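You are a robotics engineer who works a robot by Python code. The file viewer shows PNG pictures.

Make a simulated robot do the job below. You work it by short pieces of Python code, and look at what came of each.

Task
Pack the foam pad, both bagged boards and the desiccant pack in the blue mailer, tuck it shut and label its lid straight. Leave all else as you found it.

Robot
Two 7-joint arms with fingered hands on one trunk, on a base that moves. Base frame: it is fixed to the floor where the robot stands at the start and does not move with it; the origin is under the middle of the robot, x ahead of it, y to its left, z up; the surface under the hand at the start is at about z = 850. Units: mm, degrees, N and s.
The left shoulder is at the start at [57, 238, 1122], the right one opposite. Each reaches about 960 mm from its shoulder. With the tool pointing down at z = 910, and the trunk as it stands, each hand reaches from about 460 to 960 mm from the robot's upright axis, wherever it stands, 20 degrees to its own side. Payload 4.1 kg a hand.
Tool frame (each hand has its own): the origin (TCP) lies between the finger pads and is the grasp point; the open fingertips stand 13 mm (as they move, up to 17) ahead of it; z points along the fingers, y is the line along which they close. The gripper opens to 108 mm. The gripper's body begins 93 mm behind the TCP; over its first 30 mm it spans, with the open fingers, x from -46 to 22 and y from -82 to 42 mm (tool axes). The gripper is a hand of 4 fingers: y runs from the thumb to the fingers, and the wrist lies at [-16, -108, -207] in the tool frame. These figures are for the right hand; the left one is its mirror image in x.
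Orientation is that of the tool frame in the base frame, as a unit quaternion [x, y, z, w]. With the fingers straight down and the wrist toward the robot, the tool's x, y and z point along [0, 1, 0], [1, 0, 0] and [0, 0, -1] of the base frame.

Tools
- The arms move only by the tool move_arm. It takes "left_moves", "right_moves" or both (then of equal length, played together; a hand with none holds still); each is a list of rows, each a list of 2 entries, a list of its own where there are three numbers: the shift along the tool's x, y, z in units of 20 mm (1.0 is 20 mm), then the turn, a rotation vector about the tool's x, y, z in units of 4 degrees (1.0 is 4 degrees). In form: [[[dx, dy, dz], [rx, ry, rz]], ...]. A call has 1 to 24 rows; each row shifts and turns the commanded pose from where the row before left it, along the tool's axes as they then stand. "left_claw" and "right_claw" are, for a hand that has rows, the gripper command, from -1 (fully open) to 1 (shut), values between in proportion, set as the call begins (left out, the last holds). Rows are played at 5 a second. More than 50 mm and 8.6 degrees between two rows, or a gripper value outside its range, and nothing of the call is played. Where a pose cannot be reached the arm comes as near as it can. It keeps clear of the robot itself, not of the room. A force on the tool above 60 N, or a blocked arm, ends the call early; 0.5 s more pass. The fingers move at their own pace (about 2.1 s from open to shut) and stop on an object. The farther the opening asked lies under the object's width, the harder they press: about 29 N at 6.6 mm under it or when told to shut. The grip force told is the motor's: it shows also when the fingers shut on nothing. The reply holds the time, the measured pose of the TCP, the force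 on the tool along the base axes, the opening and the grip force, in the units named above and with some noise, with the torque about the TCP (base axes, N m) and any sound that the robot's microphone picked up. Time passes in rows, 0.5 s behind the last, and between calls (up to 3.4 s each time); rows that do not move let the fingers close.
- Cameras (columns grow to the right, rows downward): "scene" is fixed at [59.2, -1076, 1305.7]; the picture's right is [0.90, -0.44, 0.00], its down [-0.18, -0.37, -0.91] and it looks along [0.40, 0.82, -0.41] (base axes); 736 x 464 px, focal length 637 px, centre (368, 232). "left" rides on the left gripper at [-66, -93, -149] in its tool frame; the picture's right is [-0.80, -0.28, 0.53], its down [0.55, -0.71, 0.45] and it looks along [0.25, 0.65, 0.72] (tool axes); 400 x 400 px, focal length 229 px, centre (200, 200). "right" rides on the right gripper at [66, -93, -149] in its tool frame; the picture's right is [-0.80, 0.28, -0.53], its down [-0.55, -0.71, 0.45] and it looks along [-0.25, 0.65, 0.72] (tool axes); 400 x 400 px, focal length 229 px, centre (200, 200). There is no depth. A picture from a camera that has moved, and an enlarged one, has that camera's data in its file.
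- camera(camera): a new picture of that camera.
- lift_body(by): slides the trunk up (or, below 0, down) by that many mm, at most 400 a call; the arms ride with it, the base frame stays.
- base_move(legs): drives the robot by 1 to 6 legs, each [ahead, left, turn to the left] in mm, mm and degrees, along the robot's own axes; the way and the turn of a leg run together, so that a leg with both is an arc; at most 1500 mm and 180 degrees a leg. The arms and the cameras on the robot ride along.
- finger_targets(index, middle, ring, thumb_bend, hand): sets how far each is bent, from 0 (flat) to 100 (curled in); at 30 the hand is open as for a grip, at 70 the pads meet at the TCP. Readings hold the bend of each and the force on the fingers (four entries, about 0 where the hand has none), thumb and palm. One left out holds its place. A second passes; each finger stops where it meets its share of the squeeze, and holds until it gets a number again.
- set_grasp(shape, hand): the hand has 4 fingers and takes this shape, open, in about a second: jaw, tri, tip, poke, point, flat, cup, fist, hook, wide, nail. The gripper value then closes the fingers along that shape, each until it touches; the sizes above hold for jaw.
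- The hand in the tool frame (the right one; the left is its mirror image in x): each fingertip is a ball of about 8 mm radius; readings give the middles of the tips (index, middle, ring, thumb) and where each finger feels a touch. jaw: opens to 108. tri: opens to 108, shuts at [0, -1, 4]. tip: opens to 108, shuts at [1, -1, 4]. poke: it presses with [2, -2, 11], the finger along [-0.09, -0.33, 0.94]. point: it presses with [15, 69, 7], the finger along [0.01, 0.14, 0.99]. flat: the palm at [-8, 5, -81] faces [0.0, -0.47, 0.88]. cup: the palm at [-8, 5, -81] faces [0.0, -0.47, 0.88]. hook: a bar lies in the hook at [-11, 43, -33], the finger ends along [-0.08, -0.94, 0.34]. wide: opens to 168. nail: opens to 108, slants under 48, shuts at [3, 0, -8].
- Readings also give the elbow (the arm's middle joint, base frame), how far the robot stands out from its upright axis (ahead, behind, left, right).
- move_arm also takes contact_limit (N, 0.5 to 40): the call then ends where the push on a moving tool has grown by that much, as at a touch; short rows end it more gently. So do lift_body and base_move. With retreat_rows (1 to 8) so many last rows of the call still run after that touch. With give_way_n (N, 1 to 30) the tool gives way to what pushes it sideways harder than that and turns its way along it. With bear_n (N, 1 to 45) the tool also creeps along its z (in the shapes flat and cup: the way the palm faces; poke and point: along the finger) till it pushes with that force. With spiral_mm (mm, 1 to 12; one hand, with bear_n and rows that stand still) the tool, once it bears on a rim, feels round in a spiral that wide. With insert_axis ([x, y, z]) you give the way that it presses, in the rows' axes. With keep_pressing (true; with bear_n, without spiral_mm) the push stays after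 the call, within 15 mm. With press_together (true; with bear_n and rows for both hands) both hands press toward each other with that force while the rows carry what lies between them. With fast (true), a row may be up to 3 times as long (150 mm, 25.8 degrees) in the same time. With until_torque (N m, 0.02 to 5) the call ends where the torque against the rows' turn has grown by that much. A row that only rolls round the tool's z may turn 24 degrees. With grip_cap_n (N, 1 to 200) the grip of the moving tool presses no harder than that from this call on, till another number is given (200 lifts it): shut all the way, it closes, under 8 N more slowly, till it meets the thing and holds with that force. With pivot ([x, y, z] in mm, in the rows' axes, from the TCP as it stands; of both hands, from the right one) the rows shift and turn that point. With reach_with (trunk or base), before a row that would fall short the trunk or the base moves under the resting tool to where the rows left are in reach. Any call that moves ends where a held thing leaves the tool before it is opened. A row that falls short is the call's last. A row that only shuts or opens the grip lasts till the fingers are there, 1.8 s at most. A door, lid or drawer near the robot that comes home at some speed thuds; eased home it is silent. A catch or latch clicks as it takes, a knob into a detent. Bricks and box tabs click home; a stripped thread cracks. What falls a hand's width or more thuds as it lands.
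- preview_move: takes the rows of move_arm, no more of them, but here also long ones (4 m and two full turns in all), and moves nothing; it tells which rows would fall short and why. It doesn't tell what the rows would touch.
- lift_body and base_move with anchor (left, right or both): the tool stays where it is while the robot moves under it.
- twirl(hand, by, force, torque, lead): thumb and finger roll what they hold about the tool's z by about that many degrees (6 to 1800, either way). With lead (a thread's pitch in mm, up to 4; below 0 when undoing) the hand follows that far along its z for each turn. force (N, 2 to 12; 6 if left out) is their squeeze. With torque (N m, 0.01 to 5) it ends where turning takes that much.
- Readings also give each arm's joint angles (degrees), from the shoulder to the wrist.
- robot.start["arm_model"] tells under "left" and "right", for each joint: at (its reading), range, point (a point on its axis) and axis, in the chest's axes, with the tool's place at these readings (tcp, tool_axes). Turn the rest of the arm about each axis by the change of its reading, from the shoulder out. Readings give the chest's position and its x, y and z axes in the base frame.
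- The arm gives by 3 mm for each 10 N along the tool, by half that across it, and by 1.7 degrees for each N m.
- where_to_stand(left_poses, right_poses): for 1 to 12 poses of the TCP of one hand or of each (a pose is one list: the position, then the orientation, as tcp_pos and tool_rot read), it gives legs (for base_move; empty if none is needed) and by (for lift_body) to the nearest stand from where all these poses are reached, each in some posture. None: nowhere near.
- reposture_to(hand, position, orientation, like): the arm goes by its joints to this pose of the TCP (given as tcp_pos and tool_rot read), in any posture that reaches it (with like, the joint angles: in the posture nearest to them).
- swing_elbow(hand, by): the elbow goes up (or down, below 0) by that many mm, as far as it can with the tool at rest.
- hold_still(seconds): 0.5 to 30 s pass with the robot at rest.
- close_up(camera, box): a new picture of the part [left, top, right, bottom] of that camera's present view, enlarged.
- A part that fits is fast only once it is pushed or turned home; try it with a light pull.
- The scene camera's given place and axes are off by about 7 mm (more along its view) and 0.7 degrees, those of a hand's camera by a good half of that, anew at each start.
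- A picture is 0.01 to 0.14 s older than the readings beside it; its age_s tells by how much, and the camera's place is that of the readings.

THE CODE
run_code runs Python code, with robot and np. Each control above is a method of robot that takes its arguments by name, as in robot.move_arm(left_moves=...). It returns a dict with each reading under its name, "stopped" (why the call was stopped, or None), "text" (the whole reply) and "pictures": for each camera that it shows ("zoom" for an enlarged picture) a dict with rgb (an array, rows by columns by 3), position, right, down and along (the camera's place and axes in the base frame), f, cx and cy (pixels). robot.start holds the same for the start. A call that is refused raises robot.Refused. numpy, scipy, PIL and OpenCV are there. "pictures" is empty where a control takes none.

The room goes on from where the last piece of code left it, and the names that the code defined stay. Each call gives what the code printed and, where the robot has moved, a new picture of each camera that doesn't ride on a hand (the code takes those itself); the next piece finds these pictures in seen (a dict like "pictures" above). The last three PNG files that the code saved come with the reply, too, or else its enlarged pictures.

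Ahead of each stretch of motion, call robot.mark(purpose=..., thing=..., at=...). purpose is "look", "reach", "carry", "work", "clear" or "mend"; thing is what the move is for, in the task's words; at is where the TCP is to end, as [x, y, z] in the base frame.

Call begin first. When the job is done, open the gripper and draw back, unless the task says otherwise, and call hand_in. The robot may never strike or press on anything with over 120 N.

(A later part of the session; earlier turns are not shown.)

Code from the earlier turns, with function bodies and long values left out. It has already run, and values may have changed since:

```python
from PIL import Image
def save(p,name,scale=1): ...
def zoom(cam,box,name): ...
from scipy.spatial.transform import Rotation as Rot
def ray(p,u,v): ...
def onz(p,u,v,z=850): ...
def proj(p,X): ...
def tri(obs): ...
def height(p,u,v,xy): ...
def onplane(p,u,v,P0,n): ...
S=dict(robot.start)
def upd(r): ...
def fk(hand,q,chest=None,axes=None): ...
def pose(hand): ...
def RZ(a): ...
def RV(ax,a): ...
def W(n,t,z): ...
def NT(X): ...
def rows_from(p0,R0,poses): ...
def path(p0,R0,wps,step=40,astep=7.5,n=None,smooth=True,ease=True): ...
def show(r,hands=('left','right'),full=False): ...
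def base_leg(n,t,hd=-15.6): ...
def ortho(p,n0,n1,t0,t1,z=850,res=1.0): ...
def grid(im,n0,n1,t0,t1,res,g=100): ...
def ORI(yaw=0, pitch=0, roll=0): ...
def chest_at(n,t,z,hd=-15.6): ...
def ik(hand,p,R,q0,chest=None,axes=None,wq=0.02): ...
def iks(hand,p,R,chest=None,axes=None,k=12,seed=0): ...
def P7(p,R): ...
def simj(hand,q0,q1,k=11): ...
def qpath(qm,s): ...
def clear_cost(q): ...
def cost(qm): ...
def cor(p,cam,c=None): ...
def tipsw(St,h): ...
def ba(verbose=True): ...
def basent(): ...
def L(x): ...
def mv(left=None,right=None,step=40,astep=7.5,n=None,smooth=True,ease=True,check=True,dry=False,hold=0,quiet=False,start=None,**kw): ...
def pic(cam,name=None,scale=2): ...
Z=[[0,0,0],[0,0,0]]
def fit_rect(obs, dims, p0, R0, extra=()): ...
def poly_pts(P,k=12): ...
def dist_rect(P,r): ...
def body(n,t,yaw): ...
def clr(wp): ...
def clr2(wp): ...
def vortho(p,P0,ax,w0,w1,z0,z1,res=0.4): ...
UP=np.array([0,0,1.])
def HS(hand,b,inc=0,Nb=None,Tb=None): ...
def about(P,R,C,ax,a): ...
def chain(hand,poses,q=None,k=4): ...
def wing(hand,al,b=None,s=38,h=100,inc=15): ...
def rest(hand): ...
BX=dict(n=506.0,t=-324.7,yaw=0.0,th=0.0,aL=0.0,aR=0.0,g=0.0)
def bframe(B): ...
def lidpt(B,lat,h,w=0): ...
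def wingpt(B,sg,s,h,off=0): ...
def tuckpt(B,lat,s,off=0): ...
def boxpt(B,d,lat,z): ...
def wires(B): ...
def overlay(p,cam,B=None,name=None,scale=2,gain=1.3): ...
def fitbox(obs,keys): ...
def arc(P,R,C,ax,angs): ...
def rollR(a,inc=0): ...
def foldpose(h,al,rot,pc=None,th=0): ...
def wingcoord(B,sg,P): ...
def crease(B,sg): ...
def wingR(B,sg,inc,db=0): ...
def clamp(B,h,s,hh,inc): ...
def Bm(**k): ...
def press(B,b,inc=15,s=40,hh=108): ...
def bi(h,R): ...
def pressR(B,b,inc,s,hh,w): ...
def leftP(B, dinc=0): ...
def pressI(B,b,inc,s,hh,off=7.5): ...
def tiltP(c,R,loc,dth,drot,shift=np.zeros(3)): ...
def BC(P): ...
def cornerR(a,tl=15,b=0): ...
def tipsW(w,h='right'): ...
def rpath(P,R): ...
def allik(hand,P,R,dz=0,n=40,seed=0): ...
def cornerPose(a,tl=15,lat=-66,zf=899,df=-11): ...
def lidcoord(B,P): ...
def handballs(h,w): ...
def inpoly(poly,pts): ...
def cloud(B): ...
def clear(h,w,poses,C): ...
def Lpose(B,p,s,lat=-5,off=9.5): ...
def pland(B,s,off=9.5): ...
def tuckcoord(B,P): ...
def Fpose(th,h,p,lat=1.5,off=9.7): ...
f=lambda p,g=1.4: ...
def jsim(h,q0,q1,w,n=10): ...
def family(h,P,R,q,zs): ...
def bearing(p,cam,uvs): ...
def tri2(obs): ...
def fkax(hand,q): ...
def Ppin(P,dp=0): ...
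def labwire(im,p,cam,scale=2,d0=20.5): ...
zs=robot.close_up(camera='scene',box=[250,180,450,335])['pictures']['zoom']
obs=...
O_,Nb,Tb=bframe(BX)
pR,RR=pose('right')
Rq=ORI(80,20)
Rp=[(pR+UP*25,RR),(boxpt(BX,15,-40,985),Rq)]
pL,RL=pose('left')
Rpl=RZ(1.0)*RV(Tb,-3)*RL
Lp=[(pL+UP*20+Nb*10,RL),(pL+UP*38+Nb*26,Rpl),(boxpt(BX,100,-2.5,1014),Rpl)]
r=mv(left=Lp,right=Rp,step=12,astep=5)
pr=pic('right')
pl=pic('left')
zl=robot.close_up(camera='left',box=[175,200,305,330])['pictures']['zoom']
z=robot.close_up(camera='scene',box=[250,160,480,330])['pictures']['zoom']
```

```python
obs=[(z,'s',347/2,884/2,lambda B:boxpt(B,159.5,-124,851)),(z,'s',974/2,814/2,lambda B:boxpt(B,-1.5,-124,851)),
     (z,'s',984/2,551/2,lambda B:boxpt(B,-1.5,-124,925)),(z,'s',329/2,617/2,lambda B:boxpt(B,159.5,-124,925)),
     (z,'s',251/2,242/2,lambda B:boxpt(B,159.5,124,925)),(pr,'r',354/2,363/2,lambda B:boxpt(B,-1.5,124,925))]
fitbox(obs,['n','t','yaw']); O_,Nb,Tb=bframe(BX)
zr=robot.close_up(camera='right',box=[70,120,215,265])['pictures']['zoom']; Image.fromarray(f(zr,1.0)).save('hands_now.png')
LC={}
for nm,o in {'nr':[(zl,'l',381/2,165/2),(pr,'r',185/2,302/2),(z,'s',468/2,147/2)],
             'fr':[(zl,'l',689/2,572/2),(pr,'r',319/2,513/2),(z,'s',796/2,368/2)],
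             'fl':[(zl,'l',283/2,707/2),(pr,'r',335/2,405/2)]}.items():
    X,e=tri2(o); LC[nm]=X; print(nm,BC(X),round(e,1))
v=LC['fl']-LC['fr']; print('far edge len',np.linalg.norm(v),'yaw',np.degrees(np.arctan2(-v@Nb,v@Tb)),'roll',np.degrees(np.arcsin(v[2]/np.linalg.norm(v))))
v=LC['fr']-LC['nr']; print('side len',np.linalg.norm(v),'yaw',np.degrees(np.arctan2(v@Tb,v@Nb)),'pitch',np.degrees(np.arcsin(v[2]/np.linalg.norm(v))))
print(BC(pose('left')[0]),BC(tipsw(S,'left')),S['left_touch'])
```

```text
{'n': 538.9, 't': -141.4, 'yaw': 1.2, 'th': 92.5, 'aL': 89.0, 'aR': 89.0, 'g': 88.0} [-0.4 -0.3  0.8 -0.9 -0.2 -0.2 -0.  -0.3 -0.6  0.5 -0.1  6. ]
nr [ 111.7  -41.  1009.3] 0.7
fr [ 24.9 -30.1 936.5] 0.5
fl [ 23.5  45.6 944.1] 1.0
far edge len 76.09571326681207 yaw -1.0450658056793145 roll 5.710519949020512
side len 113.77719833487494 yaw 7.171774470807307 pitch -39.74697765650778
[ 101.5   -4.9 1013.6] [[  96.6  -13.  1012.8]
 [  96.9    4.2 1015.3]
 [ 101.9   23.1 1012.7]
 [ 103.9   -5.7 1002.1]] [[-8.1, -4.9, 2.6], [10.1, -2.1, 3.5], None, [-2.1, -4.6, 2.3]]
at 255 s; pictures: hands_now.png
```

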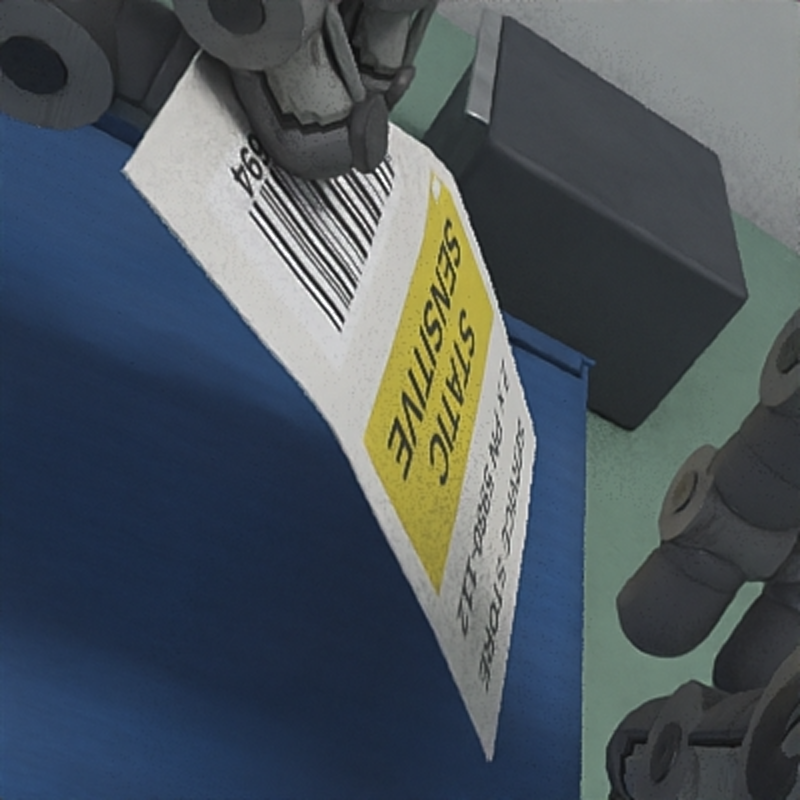

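```python
for nm,o in {'nr':[(zl,'l',381/2,165/2),(zr,'r',123/2,171/2),(z,'s',468/2,147/2)],
             'fr':[(zl,'l',689/2,572/2),(zr,'r',490/2,762/2),(z,'s',796/2,368/2)],
             'fl':[(zl,'l',283/2,707/2),(zr,'r',537/2,440/2)]}.items():
    X,e=tri2(o); LC[nm]=X; print(nm,BC(X),round(e,1))
e1=LC['fl']-LC['fr']; e2=LC['fr']-LC['nr']; print(np.linalg.norm(e1),np.linalg.norm(e2),np.degrees(np.arcsin(e1@e2/np.linalg.norm(e1)/np.linalg.norm(e2))))
e1/=np.linalg.norm(e1); e2/=np.linalg.norm(e2); ea=e1-0.7*(e1@e2)*e2; ea/=np.linalg.norm(ea)
print('axis yaw',np.degrees(np.arctan2(-ea@Nb,ea@Tb)),'roll',np.degrees(np.arcsin(ea[2])))
Q=Rot.from_rotvec(np.cross(ea,Tb)/np.linalg.norm(np.cross(ea,Tb))*np.arccos(ea@Tb))
pL,RL=pose('left'); pR,RR=pose('right')
PIN=np.array([0,-3.5,3.]); pin=pL+RL.apply(PIN); far=(LC['fl']+LC['fr'])/2
R1=Q*RL; rel=Q.apply(far-pin); pin1=boxpt(BX,20.5,0,926.5)-rel; print(BC(pin),BC(pin1),np.linalg.norm(rel))
lat=BC(pin1)[1]
Lp=[Ppin(pin1+UP*7),Ppin(pin1),Ppin(boxpt(BX,101.5,lat,983),2),Ppin(boxpt(BX,108.5,lat,968),4),Ppin(boxpt(BX,113,lat,953),7)]
Rq=RZ(BX['yaw'])*ORI(80,8); TPr=np.array(S['right_fingertips']); print((Rq.apply(TPr)@np.array([-Nb,Tb,UP]).T).round(1))
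Rp=[(boxpt(BX,36,-12,965),Rq)]
mv(left=Lp,right=Rp,step=9,astep=3,n=13,dry=True)
# room between the hands for the roll-off
def between(PL,RLx,wl,PR,RRx,wr):
    a,na=handballs('left',wl); b,nb=handballs('right',wr); A=PL+RLx.apply(a[:,:3]); B_=PR+RRx.apply(b[:,:3])
    D=np.linalg.norm(A[:,None]-B_[None],axis=2)-a[:,3][:,None]-b[:,3][None]; i,j=np.unravel_index(D.argmin(),D.shape); return round(D.min()),na[i],a[i,2].round(),nb[j],b[j,2].round()
th_=np.array([1,-19,3.])
for p in(58,40,30,20):
    R=RV(Tb,65-p)*R1; P=boxpt(BX,119,lat,944)-R.apply(th_)
    print(p,between(P,R,18,boxpt(BX,42,-3,939),Rq,6),BC(P+R.apply([[-9,15,4],[10,15,4]])).tolist())
```

```text
nr [ 111.7  -41.  1009.3] 0.7
fr [ 25.  -30.6 936.3] 0.4
fl [ 25.2  45.8 945.5] 0.1
76.99491924793374 113.79527146223127 0.7018899431400177
axis yaw 0.5047033359046533 roll 7.180527907969093
[ 100.3   -4.9 1009.2] [ 95.8  -3.2 995.7] 102.29523284404132
[[  6.7  12.4  -2.5]
 [-10.8   9.3  -1.9]
 [-29.6   6.    0.9]
 [  3.2 -10.9  -4.7]]
13 rows every row is in reach
left fingertips at the last pose, as now bent (base frame): [[374.0, -264.0, 957.0], [379.0, -247.0, 958.0], [377.0, -228.0, 954.0], [367.0, -257.0, 947.0]]
right fingertips at the last pose, as now bent (base frame): [[440.0, -269.0, 963.0], [458.0, -276.0, 963.0], [474.0, -284.0, 967.0], [438.0, -292.0, 961.0]]
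58 (34, 'ring', np.float64(4.0), 'index', np.float64(-33.0)) [[99.6, -8.7, 973.2], [100.4, 10.1, 970.8]]
40 (27, 'middle', np.float64(4.0), 'index', np.float64(-18.0)) [[91.6, -8.7, 965.8], [93.1, 10.1, 963.7]]
30 (18, 'middle', np.float64(-40.0), 'index', np.float64(-68.0)) [[88.2, -8.7, 960.7], [90.0, 10.1, 958.9]]
20 (8, 'middle', np.float64(-40.0), 'index', np.float64(-68.0)) [[85.8, -8.7, 955.1], [87.9, 10.1, 953.6]]
at 255 s; pictures: scene
```

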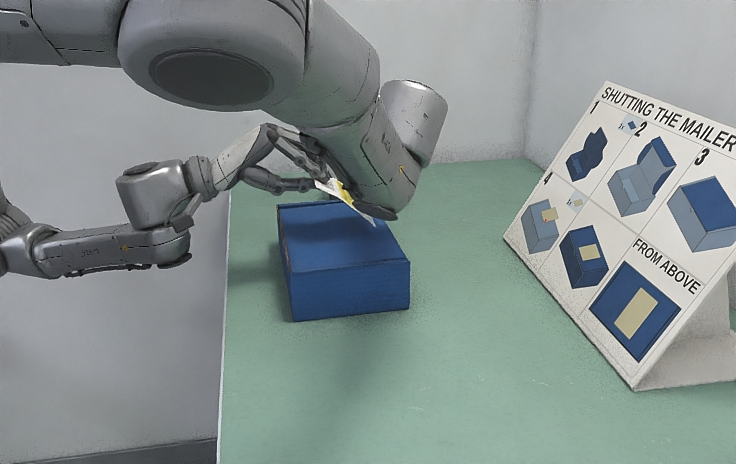

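```python
Lp=[Ppin(pin1+UP*7),Ppin(pin1),Ppin(boxpt(BX,104.8,lat,983),2),Ppin(boxpt(BX,112.5,lat,968),4),Ppin(boxpt(BX,116.8,lat,953),7)]
Rq=RZ(BX['yaw'])*ORI(80,2); Rp=[(boxpt(BX,30,-8,965),Rq)]
robot.mark(purpose='mend',thing='label',at=[float(v) for v in Lp[-1][0]])
r=mv(left=Lp,right=Rp,step=9,astep=3,n=13)
pr=pic('right'); pl=pic('left')
z=robot.close_up(camera='scene',box=[250,170,460,310])['pictures']['zoom']
Image.fromarray(np.hstack([labwire(f(pl,1.2),pl,'l'),labwire(f(pr,1.1),pr,'r')])).save('hands_now.png'); Image.fromarray(labwire(f(z,1.1),z,'s')).save('sz_now.png')
```

```text
t 258.1 stopped: None
  > left joints allow a turn about the tool's z of: [300.0, -30.0]
  > right joints allow a turn about the tool's z of: [150.0, -50.0]
left NT [ 422.6 -146.3  956.6] F(nt) [ 0.2  0.5 -0.2] w 0.0 gf 7.2 ff [4.0, 1.9, 0.1, 0.1, 5.4, 0.0] q [-9.2, 11.6, -27.2, 112.5, -78.1, -31.7, 87.9] elb [-107.    -5.8  893. ]
right NT [ 510.1 -148.9  965.2] F(nt) [-0.1 -0.2  0. ] w 5.6 gf 0.0 ff [0.0, 0.1, 0.0, 0.0, 0.0, 0.1] q [105.4, 16.3, -131.9, 75.0, 24.6, 18.5, 86.1] elb [ 327.7 -486.9 1363.5]
at 258 s; pictures: scene, hands_now.png, sz_now.png
```

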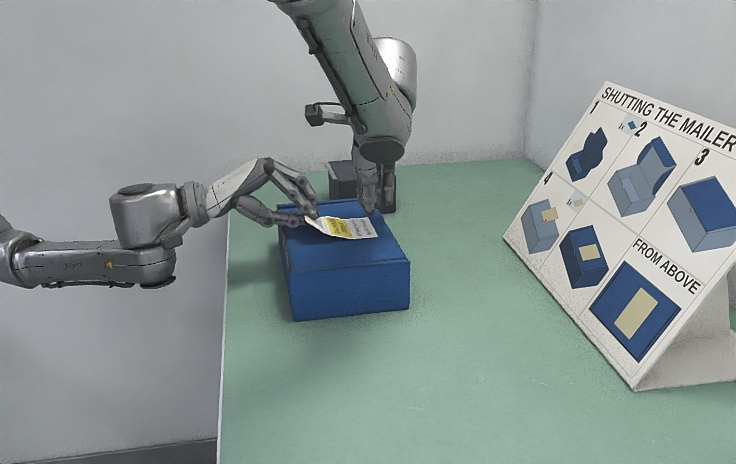

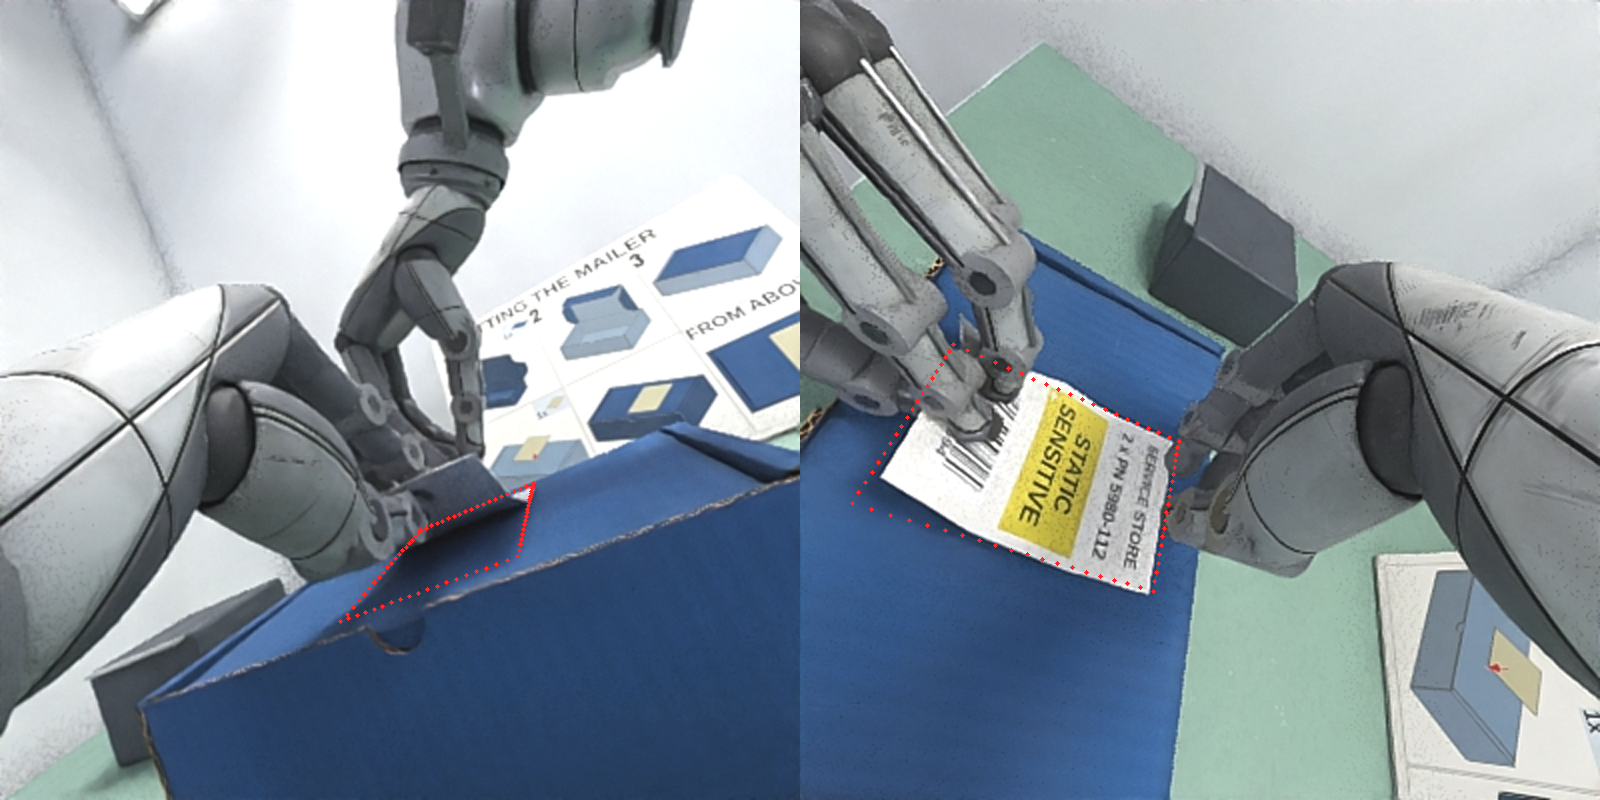

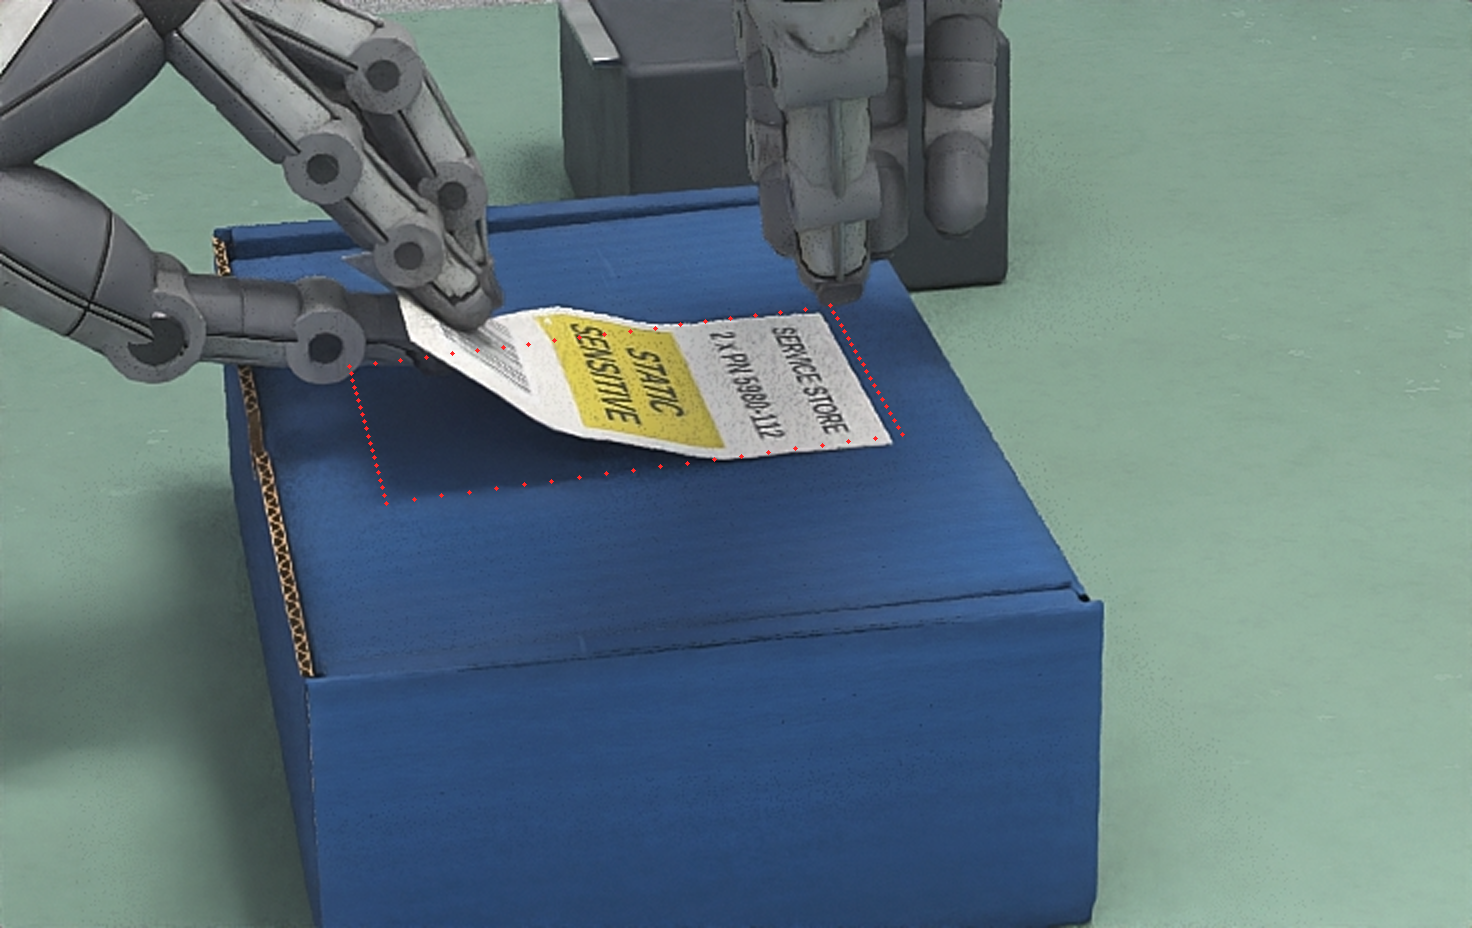

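```python
robot.mark(purpose='work',thing='label',at=[float(v) for v in boxpt(BX,43,-3,938)])
r=mv(right=[(boxpt(BX,41,-4,951),Rq),(boxpt(BX,43,-3,942.5),Rq)],n=4,quiet=True)
r=upd(robot.move_arm(right_moves=[Z]*9,bear_n=10,keep_pressing=True)); show(r)
print(BC(tipsw(S,'right')),S['right_touch'])
```

```text
t 261.4 stopped: None
  > right joints allow a turn about the tool's z of: [160.0, -50.0]
left NT [ 422.1 -145.3  957.8] F(nt) [0. 0. 0.] w 0.0 gf 8.2 ff [3.8, 2.2, 0.0, 0.0, 5.4, 0.0] q [-9.1, 11.6, -27.2, 112.5, -78.1, -31.7, 87.9] elb [-103.2   -5.8  887.4]
right NT [ 496.1 -145.4  938.5] F(nt) [-0.2 -1.2 10.7] w 5.5 gf 0.0 ff [0.0, 0.1, 0.0, 0.0, 11.5, 0.0] q [102.7, 15.3, -131.1, 75.2, 24.2, 16.5, 84.9] elb [ 332.1 -487.1 1342.7]
[[ 49.8   9.  934.9]
 [ 32.2   6.1 935.5]
 [ 13.3   3.1 938.1]
 [ 45.6 -13.5 935.3]] [None, None, None, [4.0, -14.5, 13.0]]
at 261 s; pictures: scene
```

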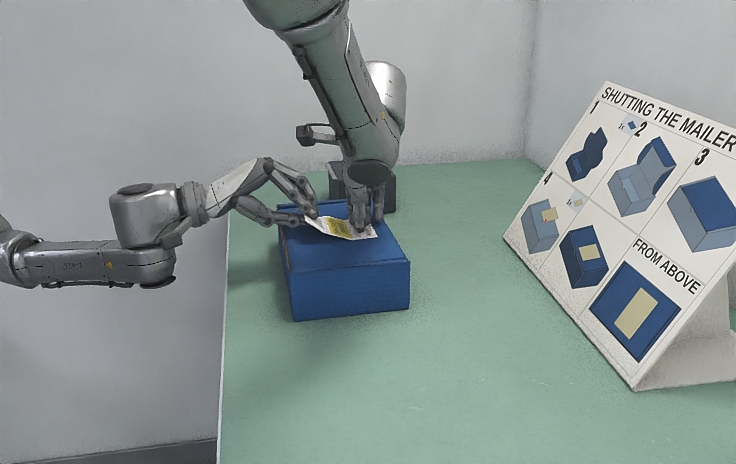

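```python
robot.mark(purpose='clear',thing='label',at=S['left_tcp_pos'])
r=upd(robot.move_arm(left_moves=[Z],left_claw=0.66)); show(r)
print(BC(tipsw(S,'left')),S['left_touch'],S['left_fingertips'])
pr=pic('right')
z=robot.close_up(camera='scene',box=[250,180,400,275])['pictures']['zoom']; Image.fromarray(labwire(f(z,1.2),z,'s')).save('sz_now.png')
```

```text
t 263.1 stopped: None
  > left joints allow a turn about the tool's z of: [300.0, -30.0]
left NT [ 423.7 -146.6  957.9] F(nt) [ 1.5 -0.7  0.1] w 24.3 gf 0.0 ff [0.0, 0.0, 0.0, 0.0, 0.6, 0.0] q [-9.1, 11.6, -27.2, 112.4, -78.2, -31.7, 88.0] elb [-103.2   -5.8  887.4]
right NT [ 496.2 -143.5  935.9] F(nt) [-0.3 -0.8  9.9] w 4.3 gf 2.6 ff [4.4, 1.7, 0.0, 0.0, 8.2, 0.0] q [102.4, 15.3, -130.9, 75.2, 24.1, 16.2, 84.7] elb [ 328.5 -484.  1341.7]
[[102.2  -8.7 971.4]
 [104.2   8.1 968.1]
 [107.4  26.7 969.2]
 [126.6  -4.1 934.9]] [None, None, None, [1.6, -18.1, 1.0]] [[-8.2, 17.4, 4.2], [8.9, 15.8, 3.8], [27.4, 17.5, -0.1], [2.1, -25.5, 2.5]]
at 263 s; pictures: scene, sz_now.png
```

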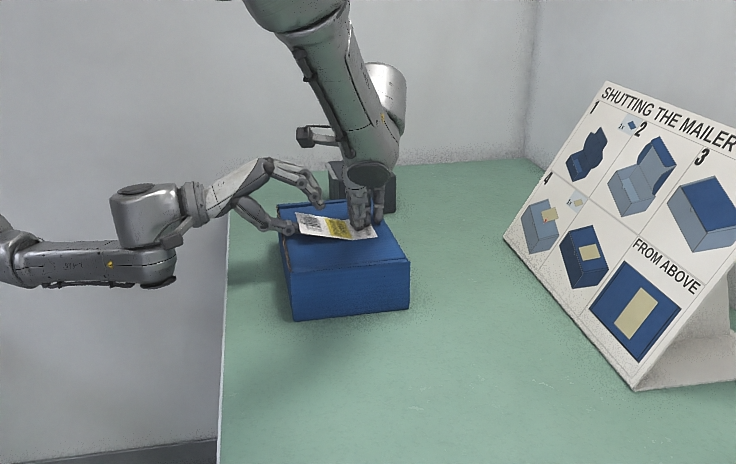

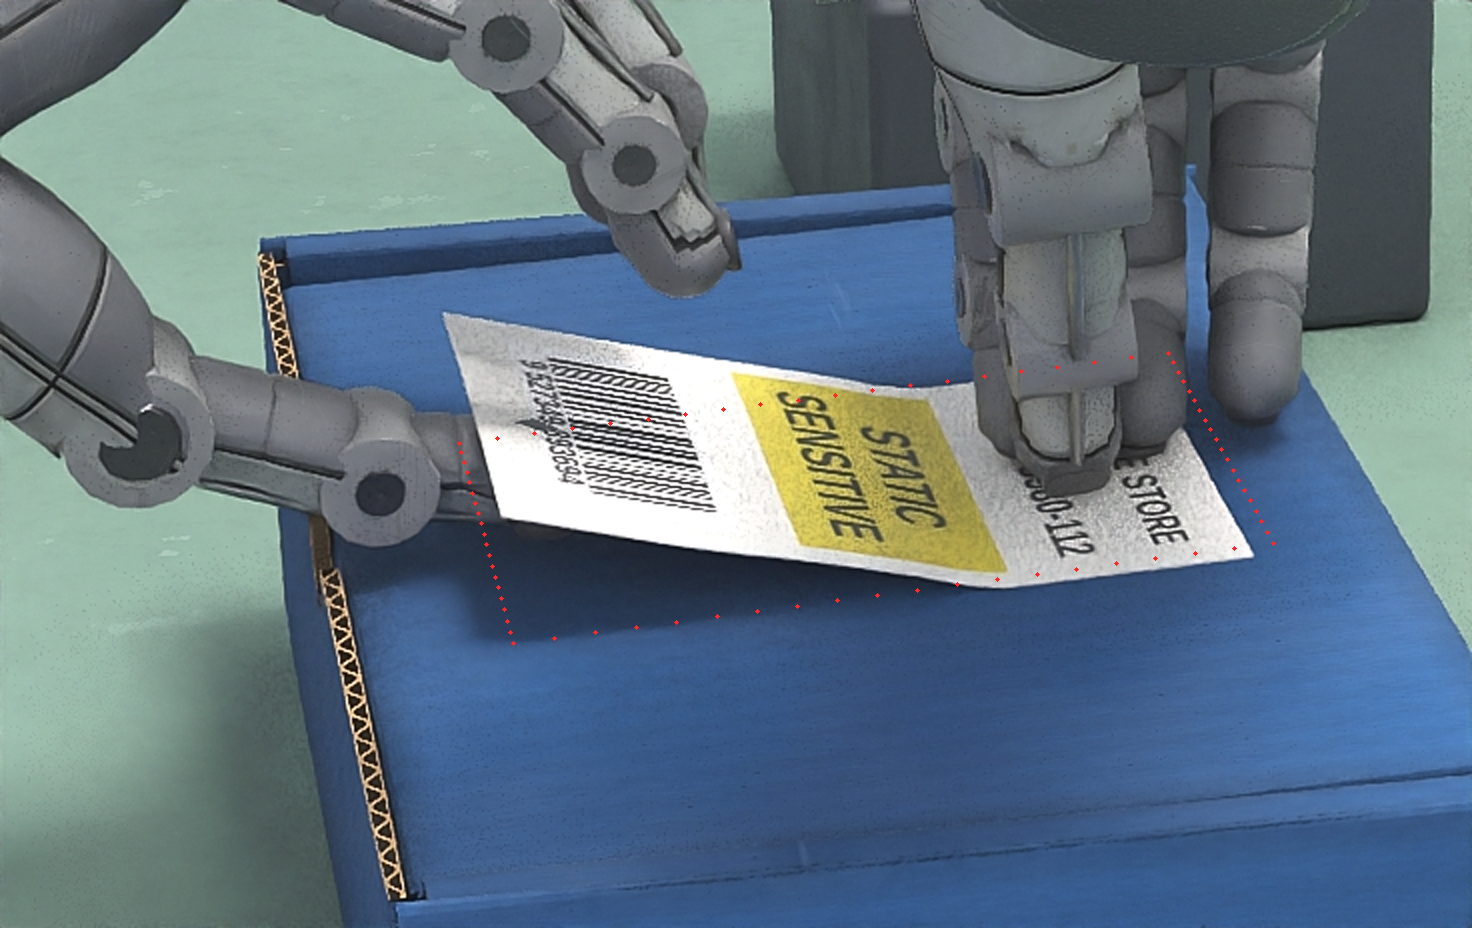

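```python
pL,RL=pose('left'); th_=np.array(S['left_fingertips'][3]); c=pL+RL.apply(th_)
def Tp(dp,back,up): R=RV(Tb,dp)*RL; return c-Nb*back+UP*up-R.apply(th_),R
Lp=[Tp(8,0.5,0.8),Tp(16,1.2,1.6),Tp(24,2.2,2.4),Tp(31,4,3),Tp(35,8,3.5),Tp(36,13,4),Tp(36,18,4.5),Tp(36,24,5)]
pR,RR=pose('right')
for x in Lp: print(between(*x,24,pR,RR,5),BC(x[0]+x[1].apply(S['left_fingertips'][0])))
rows=rows_from(pL,RL,Lp); print(robot.preview_move(left_moves=rows)['text'])
robot.mark(purpose='clear',thing='label',at=[float(v) for v in Lp[-1][0]])
r=upd(robot.move_arm(left_moves=rows,contact_limit=5)); show(r)
print(BC(tipsw(S,'left')),S['left_touch'])
pr=pic('right')
z=robot.close_up(camera='scene',box=[250,180,400,275])['pictures']['zoom']; Image.fromarray(labwire(f(z,1.2),z,'s')).save('sz_now.png')
```

```text
(33, 'ring', np.float64(4.0), 'index', np.float64(-33.0)) [ 97.8  -8.7 968.4]
(29, 'ring', np.float64(4.0), 'index', np.float64(-25.0)) [ 94.3  -8.7 964.8]
(25, 'index', np.float64(-40.0), 'palm', np.float64(-100.0)) [ 91.7  -8.7 960.7]
(20, 'index', np.float64(-40.0), 'palm', np.float64(-100.0)) [ 90.9  -8.7 956.5]
(21, 'index', np.float64(-40.0), 'palm', np.float64(-100.0)) [ 93.7  -8.7 954.2]
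(24, 'index', np.float64(-40.0), 'palm', np.float64(-100.0)) [ 98.4  -8.7 954. ]
(29, 'index', np.float64(-40.0), 'palm', np.float64(-100.0)) [103.4  -8.7 954.5]
(34, 'index', np.float64(-40.0), 'palm', np.float64(-100.0)) [109.4  -8.7 955. ]
every row is in reach
left fingertips at the last pose, as now bent (base frame): [[372.0, -261.0, 955.0], [373.0, -245.0, 953.0], [375.0, -225.0, 956.0], [334.0, -247.0, 940.0]]
t 264.9 stopped: stopped in row 6 (left hand): the force on the tool changed by as much as was asked; the commanded pose now lies on the row's line, as far along as the tool got
  > left joints allow a turn about the tool's z of: [330.0, -40.0]
  > stopped in row 6 (left hand): the force on the tool changed by as much as was asked; the commanded pose now lies on the row's line, as far along as the tool got
left NT [ 428.1 -147.   949.6] F(nt) [0.7 1.3 0.7] w 21.4 gf 0.0 ff [0.0, 0.1, 0.0, 0.1, 0.0, 0.0] q [6.5, 13.9, -32.8, 126.8, -25.6, -76.1, 45.7] elb [  5.1   7.3 895.1]
right NT [ 495.7 -143.1  936. ] F(nt) [-0.8  0.6 10.8] w 5.2 gf 2.0 ff [2.7, 1.8, 0.1, 0.0, 6.4, 0.1] q [102.4, 15.2, -130.9, 75.1, 24.1, 16.3, 84.8] elb [ 328.5 -484.  1341.7]
[[ 92.7  -9.5 954. ]
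 [ 95.9   7.3 952.3]
 [ 97.9  26.  955.1]
 [129.2  -4.8 937.4]] [None, None, None, [1.6, -18.1, 1.0]]
at 265 s; pictures: scene, sz_now.png
```

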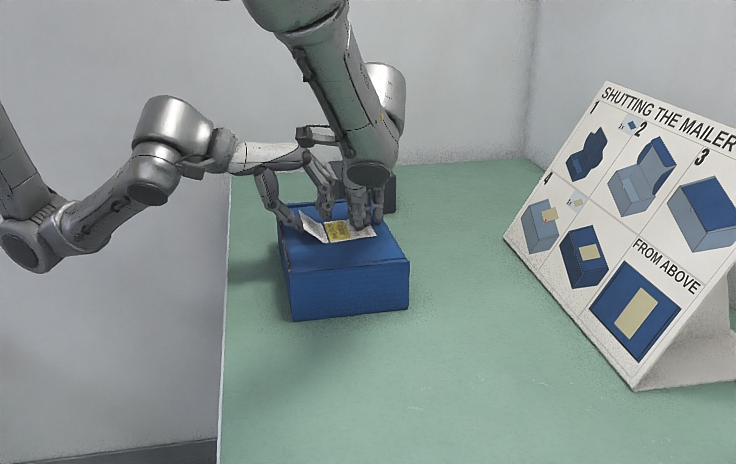

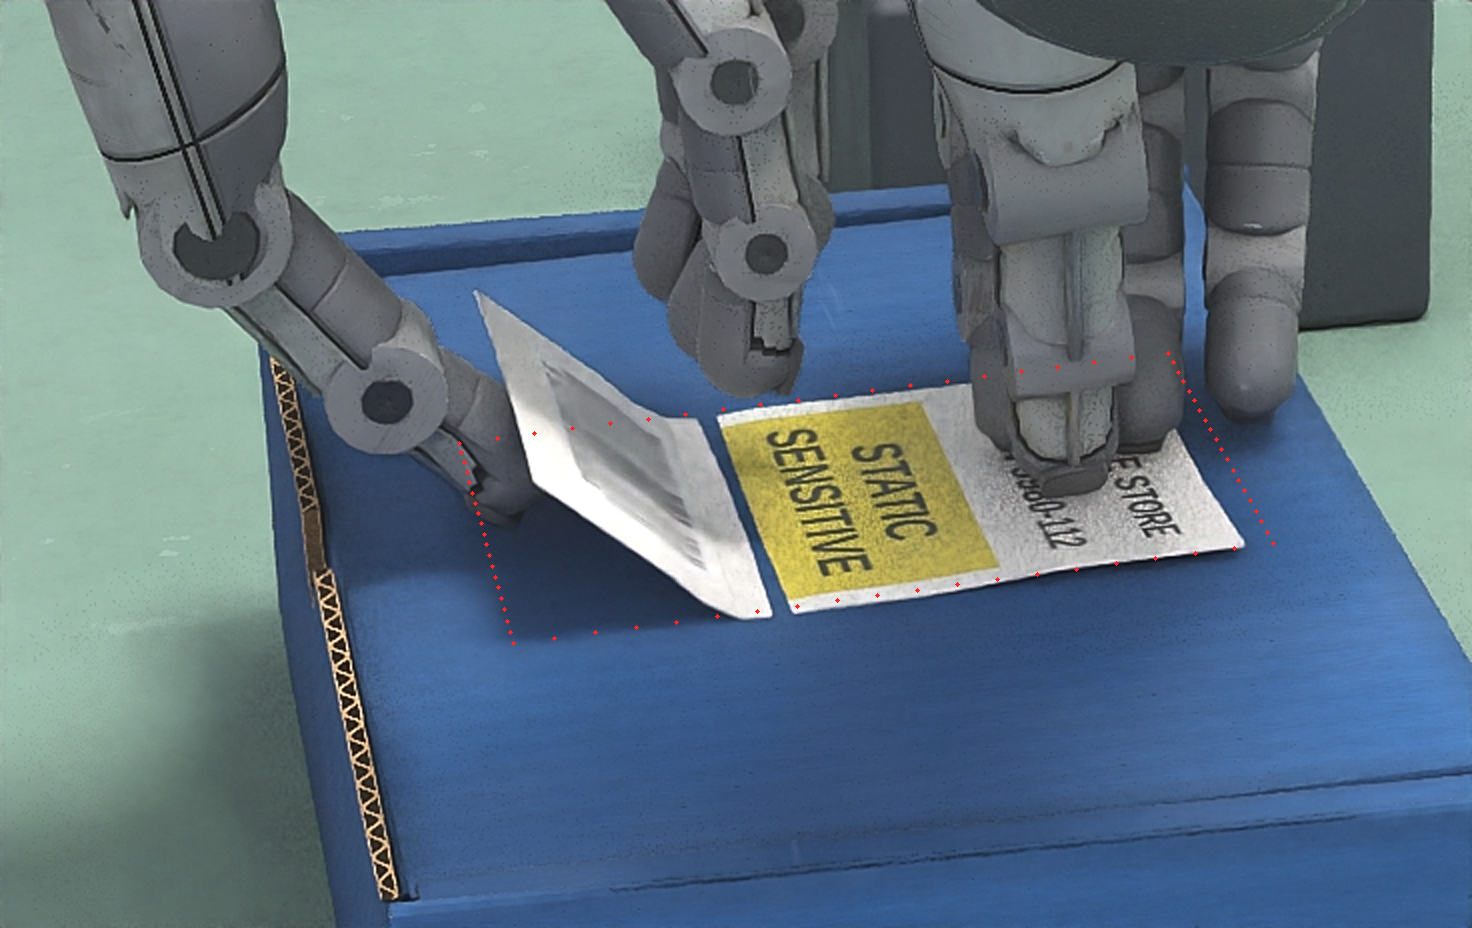

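```python
print(r['text'][:1400])
z2=robot.close_up(camera='scene',box=[285,200,345,250])['pictures']['zoom']; Image.fromarray(f(z2,1.2)).save('sz_now.png')
pl=pic('left'); zl=robot.close_up(camera='left',box=[170,200,290,320])['pictures']['zoom']
zr=robot.close_up(camera='right',box=[0,130,200,330])['pictures']['zoom']
Image.fromarray(np.hstack([f(zl,1.5),f(zr,1.1)])).save('hands_now.png')
```

```text
clock: 264.9
left_tcp_pos: [372.8, -256.7, 949.6]
left_tool_rot: [0.735, 0.639, 0.115, 0.194]
left_ft_force: [1.0, 1.1, 0.7]
left_torque: [0.03, -0.02, -0.01]
left_grip_width: 21.4
left_finger_force: 0.0
left_shape: jaw
left_bend: [63.0, 63.0, 63.0, 61.0]
left_finger forces: [0.0, 0.1, 0.0, 0.1, 0.0, 0.0]
left_fingertips: [[-8.2, 17.4, 4.2], [8.9, 15.8, 3.8], [27.4, 17.5, -0.1], [1.1, -21.8, 3.0]]
left_joint angles: [6.5, 13.9, -32.8, 126.8, -25.6, -76.1, 45.7]
left_elbow: [6.9, 5.7, 895.1]
right_tcp_pos: [439.0, -271.1, 936.0]
right_tool_rot: [0.21, 0.977, 0.018, 0.001]
right_ft_force: [-0.6, 0.8, 10.8]
right_still pressing with: 10
right_torque: [-0.04, 0.01, -0.04]
right_grip_width: 5.2
right_finger_force: 2.0
right_shape: jaw
right_bend: [70.0, 70.0, 68.0, 73.0]
right_finger forces: [2.7, 1.8, 0.1, 0.0, 6.4, 0.1]
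right_fingertips: [[8.0, 7.7, 4.7], [-10.2, 7.9, 3.0], [-28.1, 11.1, 0.7], [2.3, -5.6, 2.1]]
right_touch: [[4.3, 8.1, 11.6], [-13.8, 5.6, 11.9], -, [4.9, -7.8, 10.9]]
right_joint angles: [102.4, 15.2, -130.9, 75.1, 24.1, 16.3, 84.8]
right_elbow: [186.2, -554.5, 1341.7]
left joints allow a turn about the tool's z of: [330.0, -40.0]
trunk travel left (down, up): [-773.0, 167.0]
robot x, y, heading: [-217.2, -254.3, -15.9]
stands out: [686.0, 289.0, 388.0, 308.0]
chest position: [-211.7, -257.7, 1266.3]
chest axes: [[0.9624, -0.2716, -0.0027], [0.2716, 0.9624, -0.0005
at 265 s; pictures: sz_now.png, hands_now.png
```

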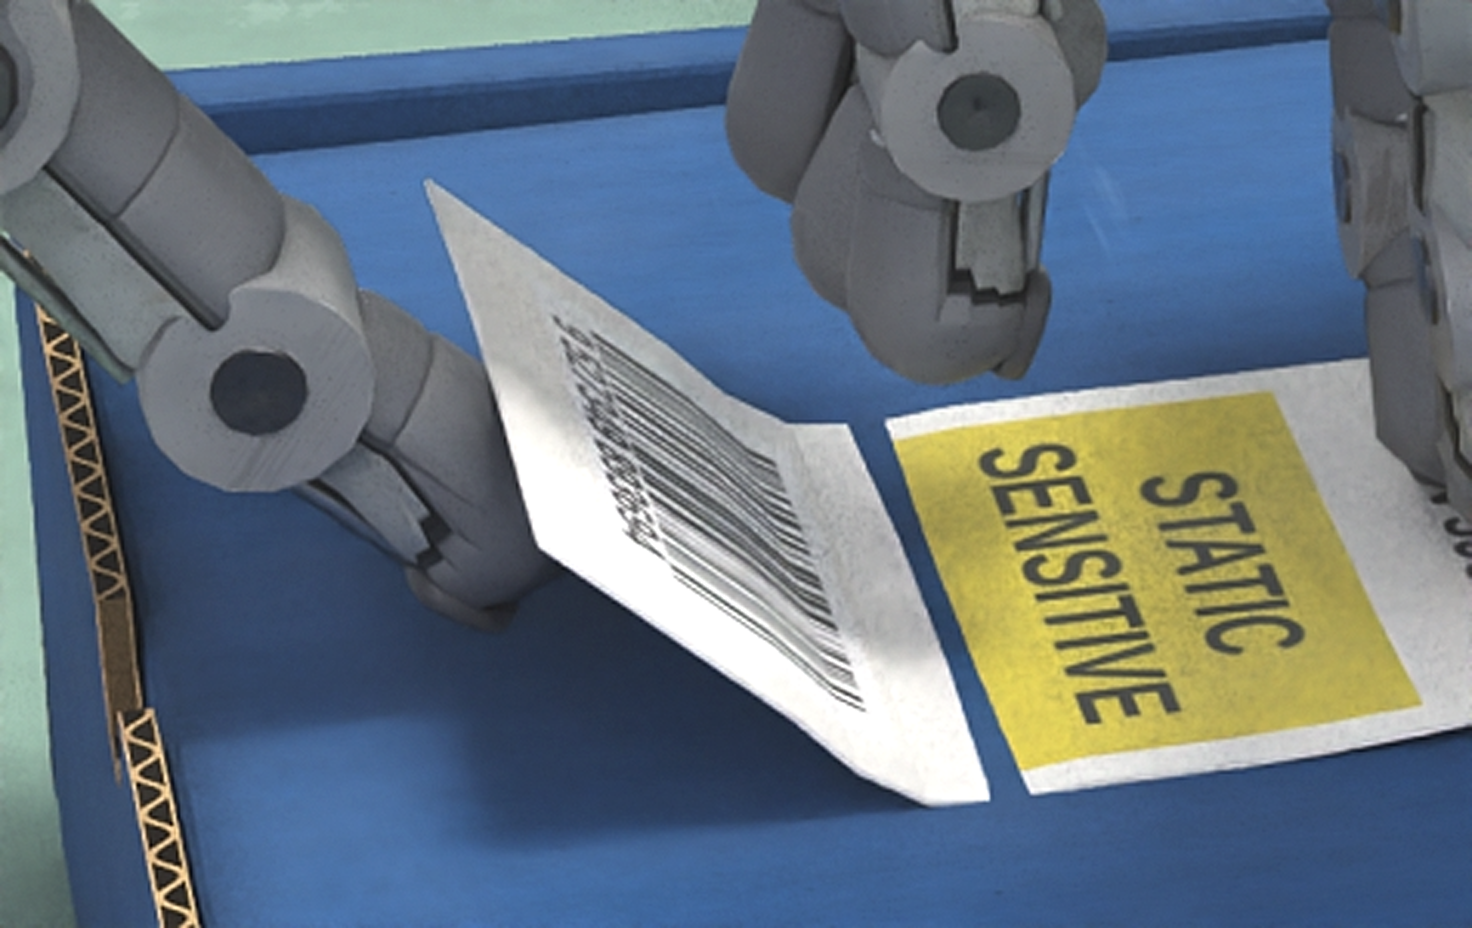

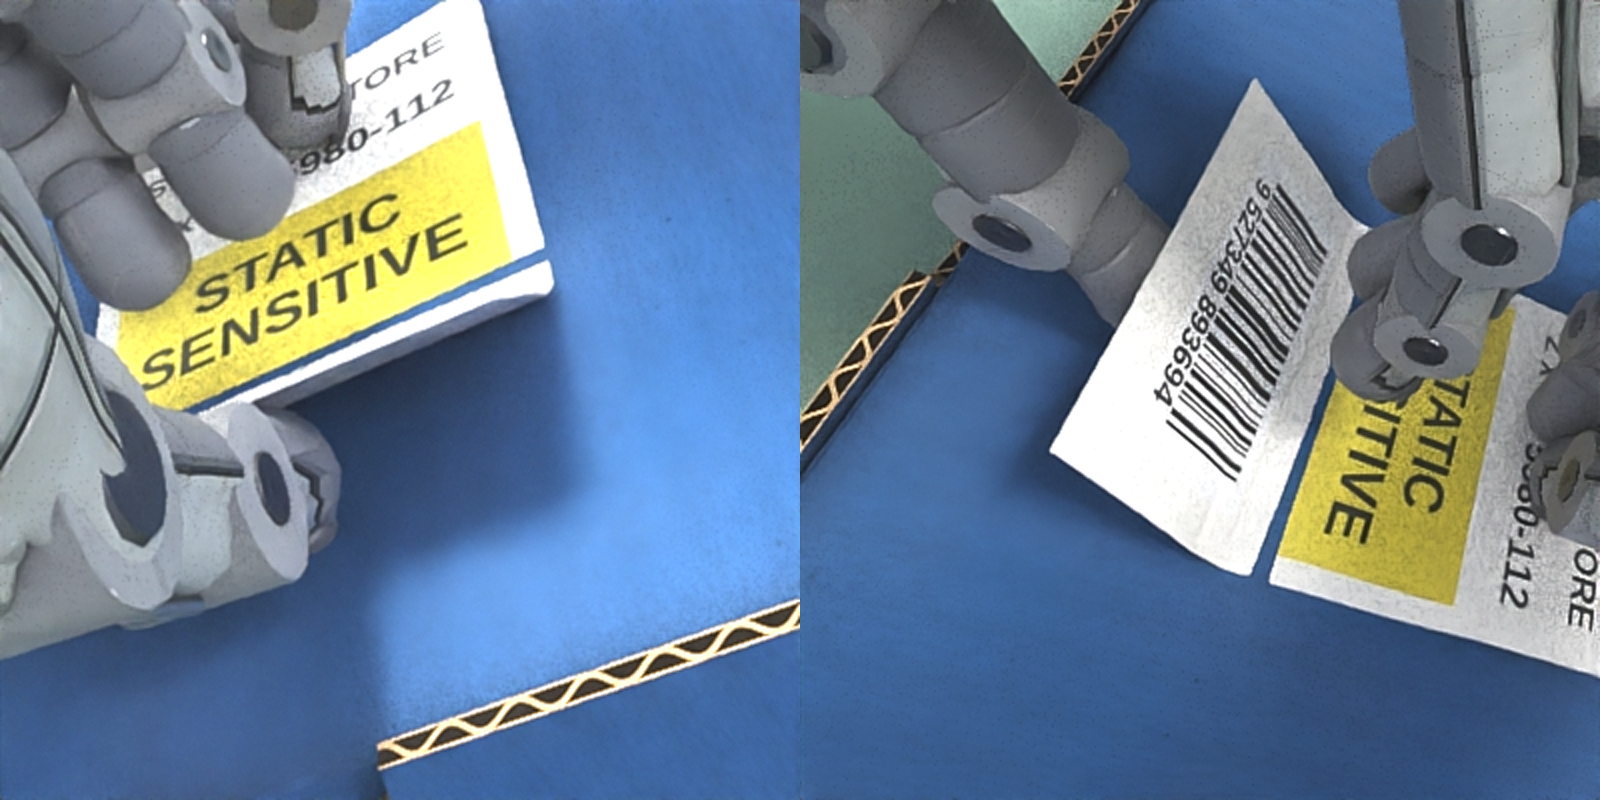

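```python
pL,RL=pose('left')
Lp=[(pL-Nb*k+UP*k*0.08,RL) for k in(1.5,3,4.5,6,8,10,13,17,22)]
robot.mark(purpose='clear',thing='label',at=[float(v) for v in Lp[-1][0]])
r=upd(robot.move_arm(left_moves=rows_from(pL,RL,Lp),contact_limit=7)); show(r)
print(BC(tipsw(S,'left')),S['left_fingertips'])
z=robot.close_up(camera='scene',box=[250,180,400,275])['pictures']['zoom']; Image.fromarray(labwire(f(z,1.2),z,'s')).save('sz_now.png')
```

```text
t 267.7 stopped: None
  > left joints allow a turn about the tool's z of: [330.0, -40.0]
left NT [ 407.3 -146.7  951.1] F(nt) [ 0.5 -0.5 -0.4] w 19.0 gf 0.0 ff [0.1, 0.0, 0.0, 0.0, 0.1, 0.0] q [4.1, 13.8, -34.0, 129.7, -27.3, -76.9, 45.3] elb [-12.6   7.9 894.2]
right NT [ 494.9 -142.3  937.7] F(nt) [0.3 0.9 9.4] w 5.9 gf 0.8 ff [5.3, 1.6, 0.0, 0.0, 3.5, 0.0] q [102.3, 15.3, -130.8, 75.1, 24.1, 16.2, 84.7] elb [ 328.3 -487.7 1338.6]
[[113.5  -8.6 955.5]
 [116.7   8.2 953.8]
 [118.7  26.8 956.6]
 [146.6  -3.7 940.9]] [[-8.2, 17.4, 4.2], [8.9, 15.8, 3.8], [27.4, 17.5, -0.1], [1.1, -17.9, 2.6]]
at 268 s; pictures: scene, sz_now.png
```

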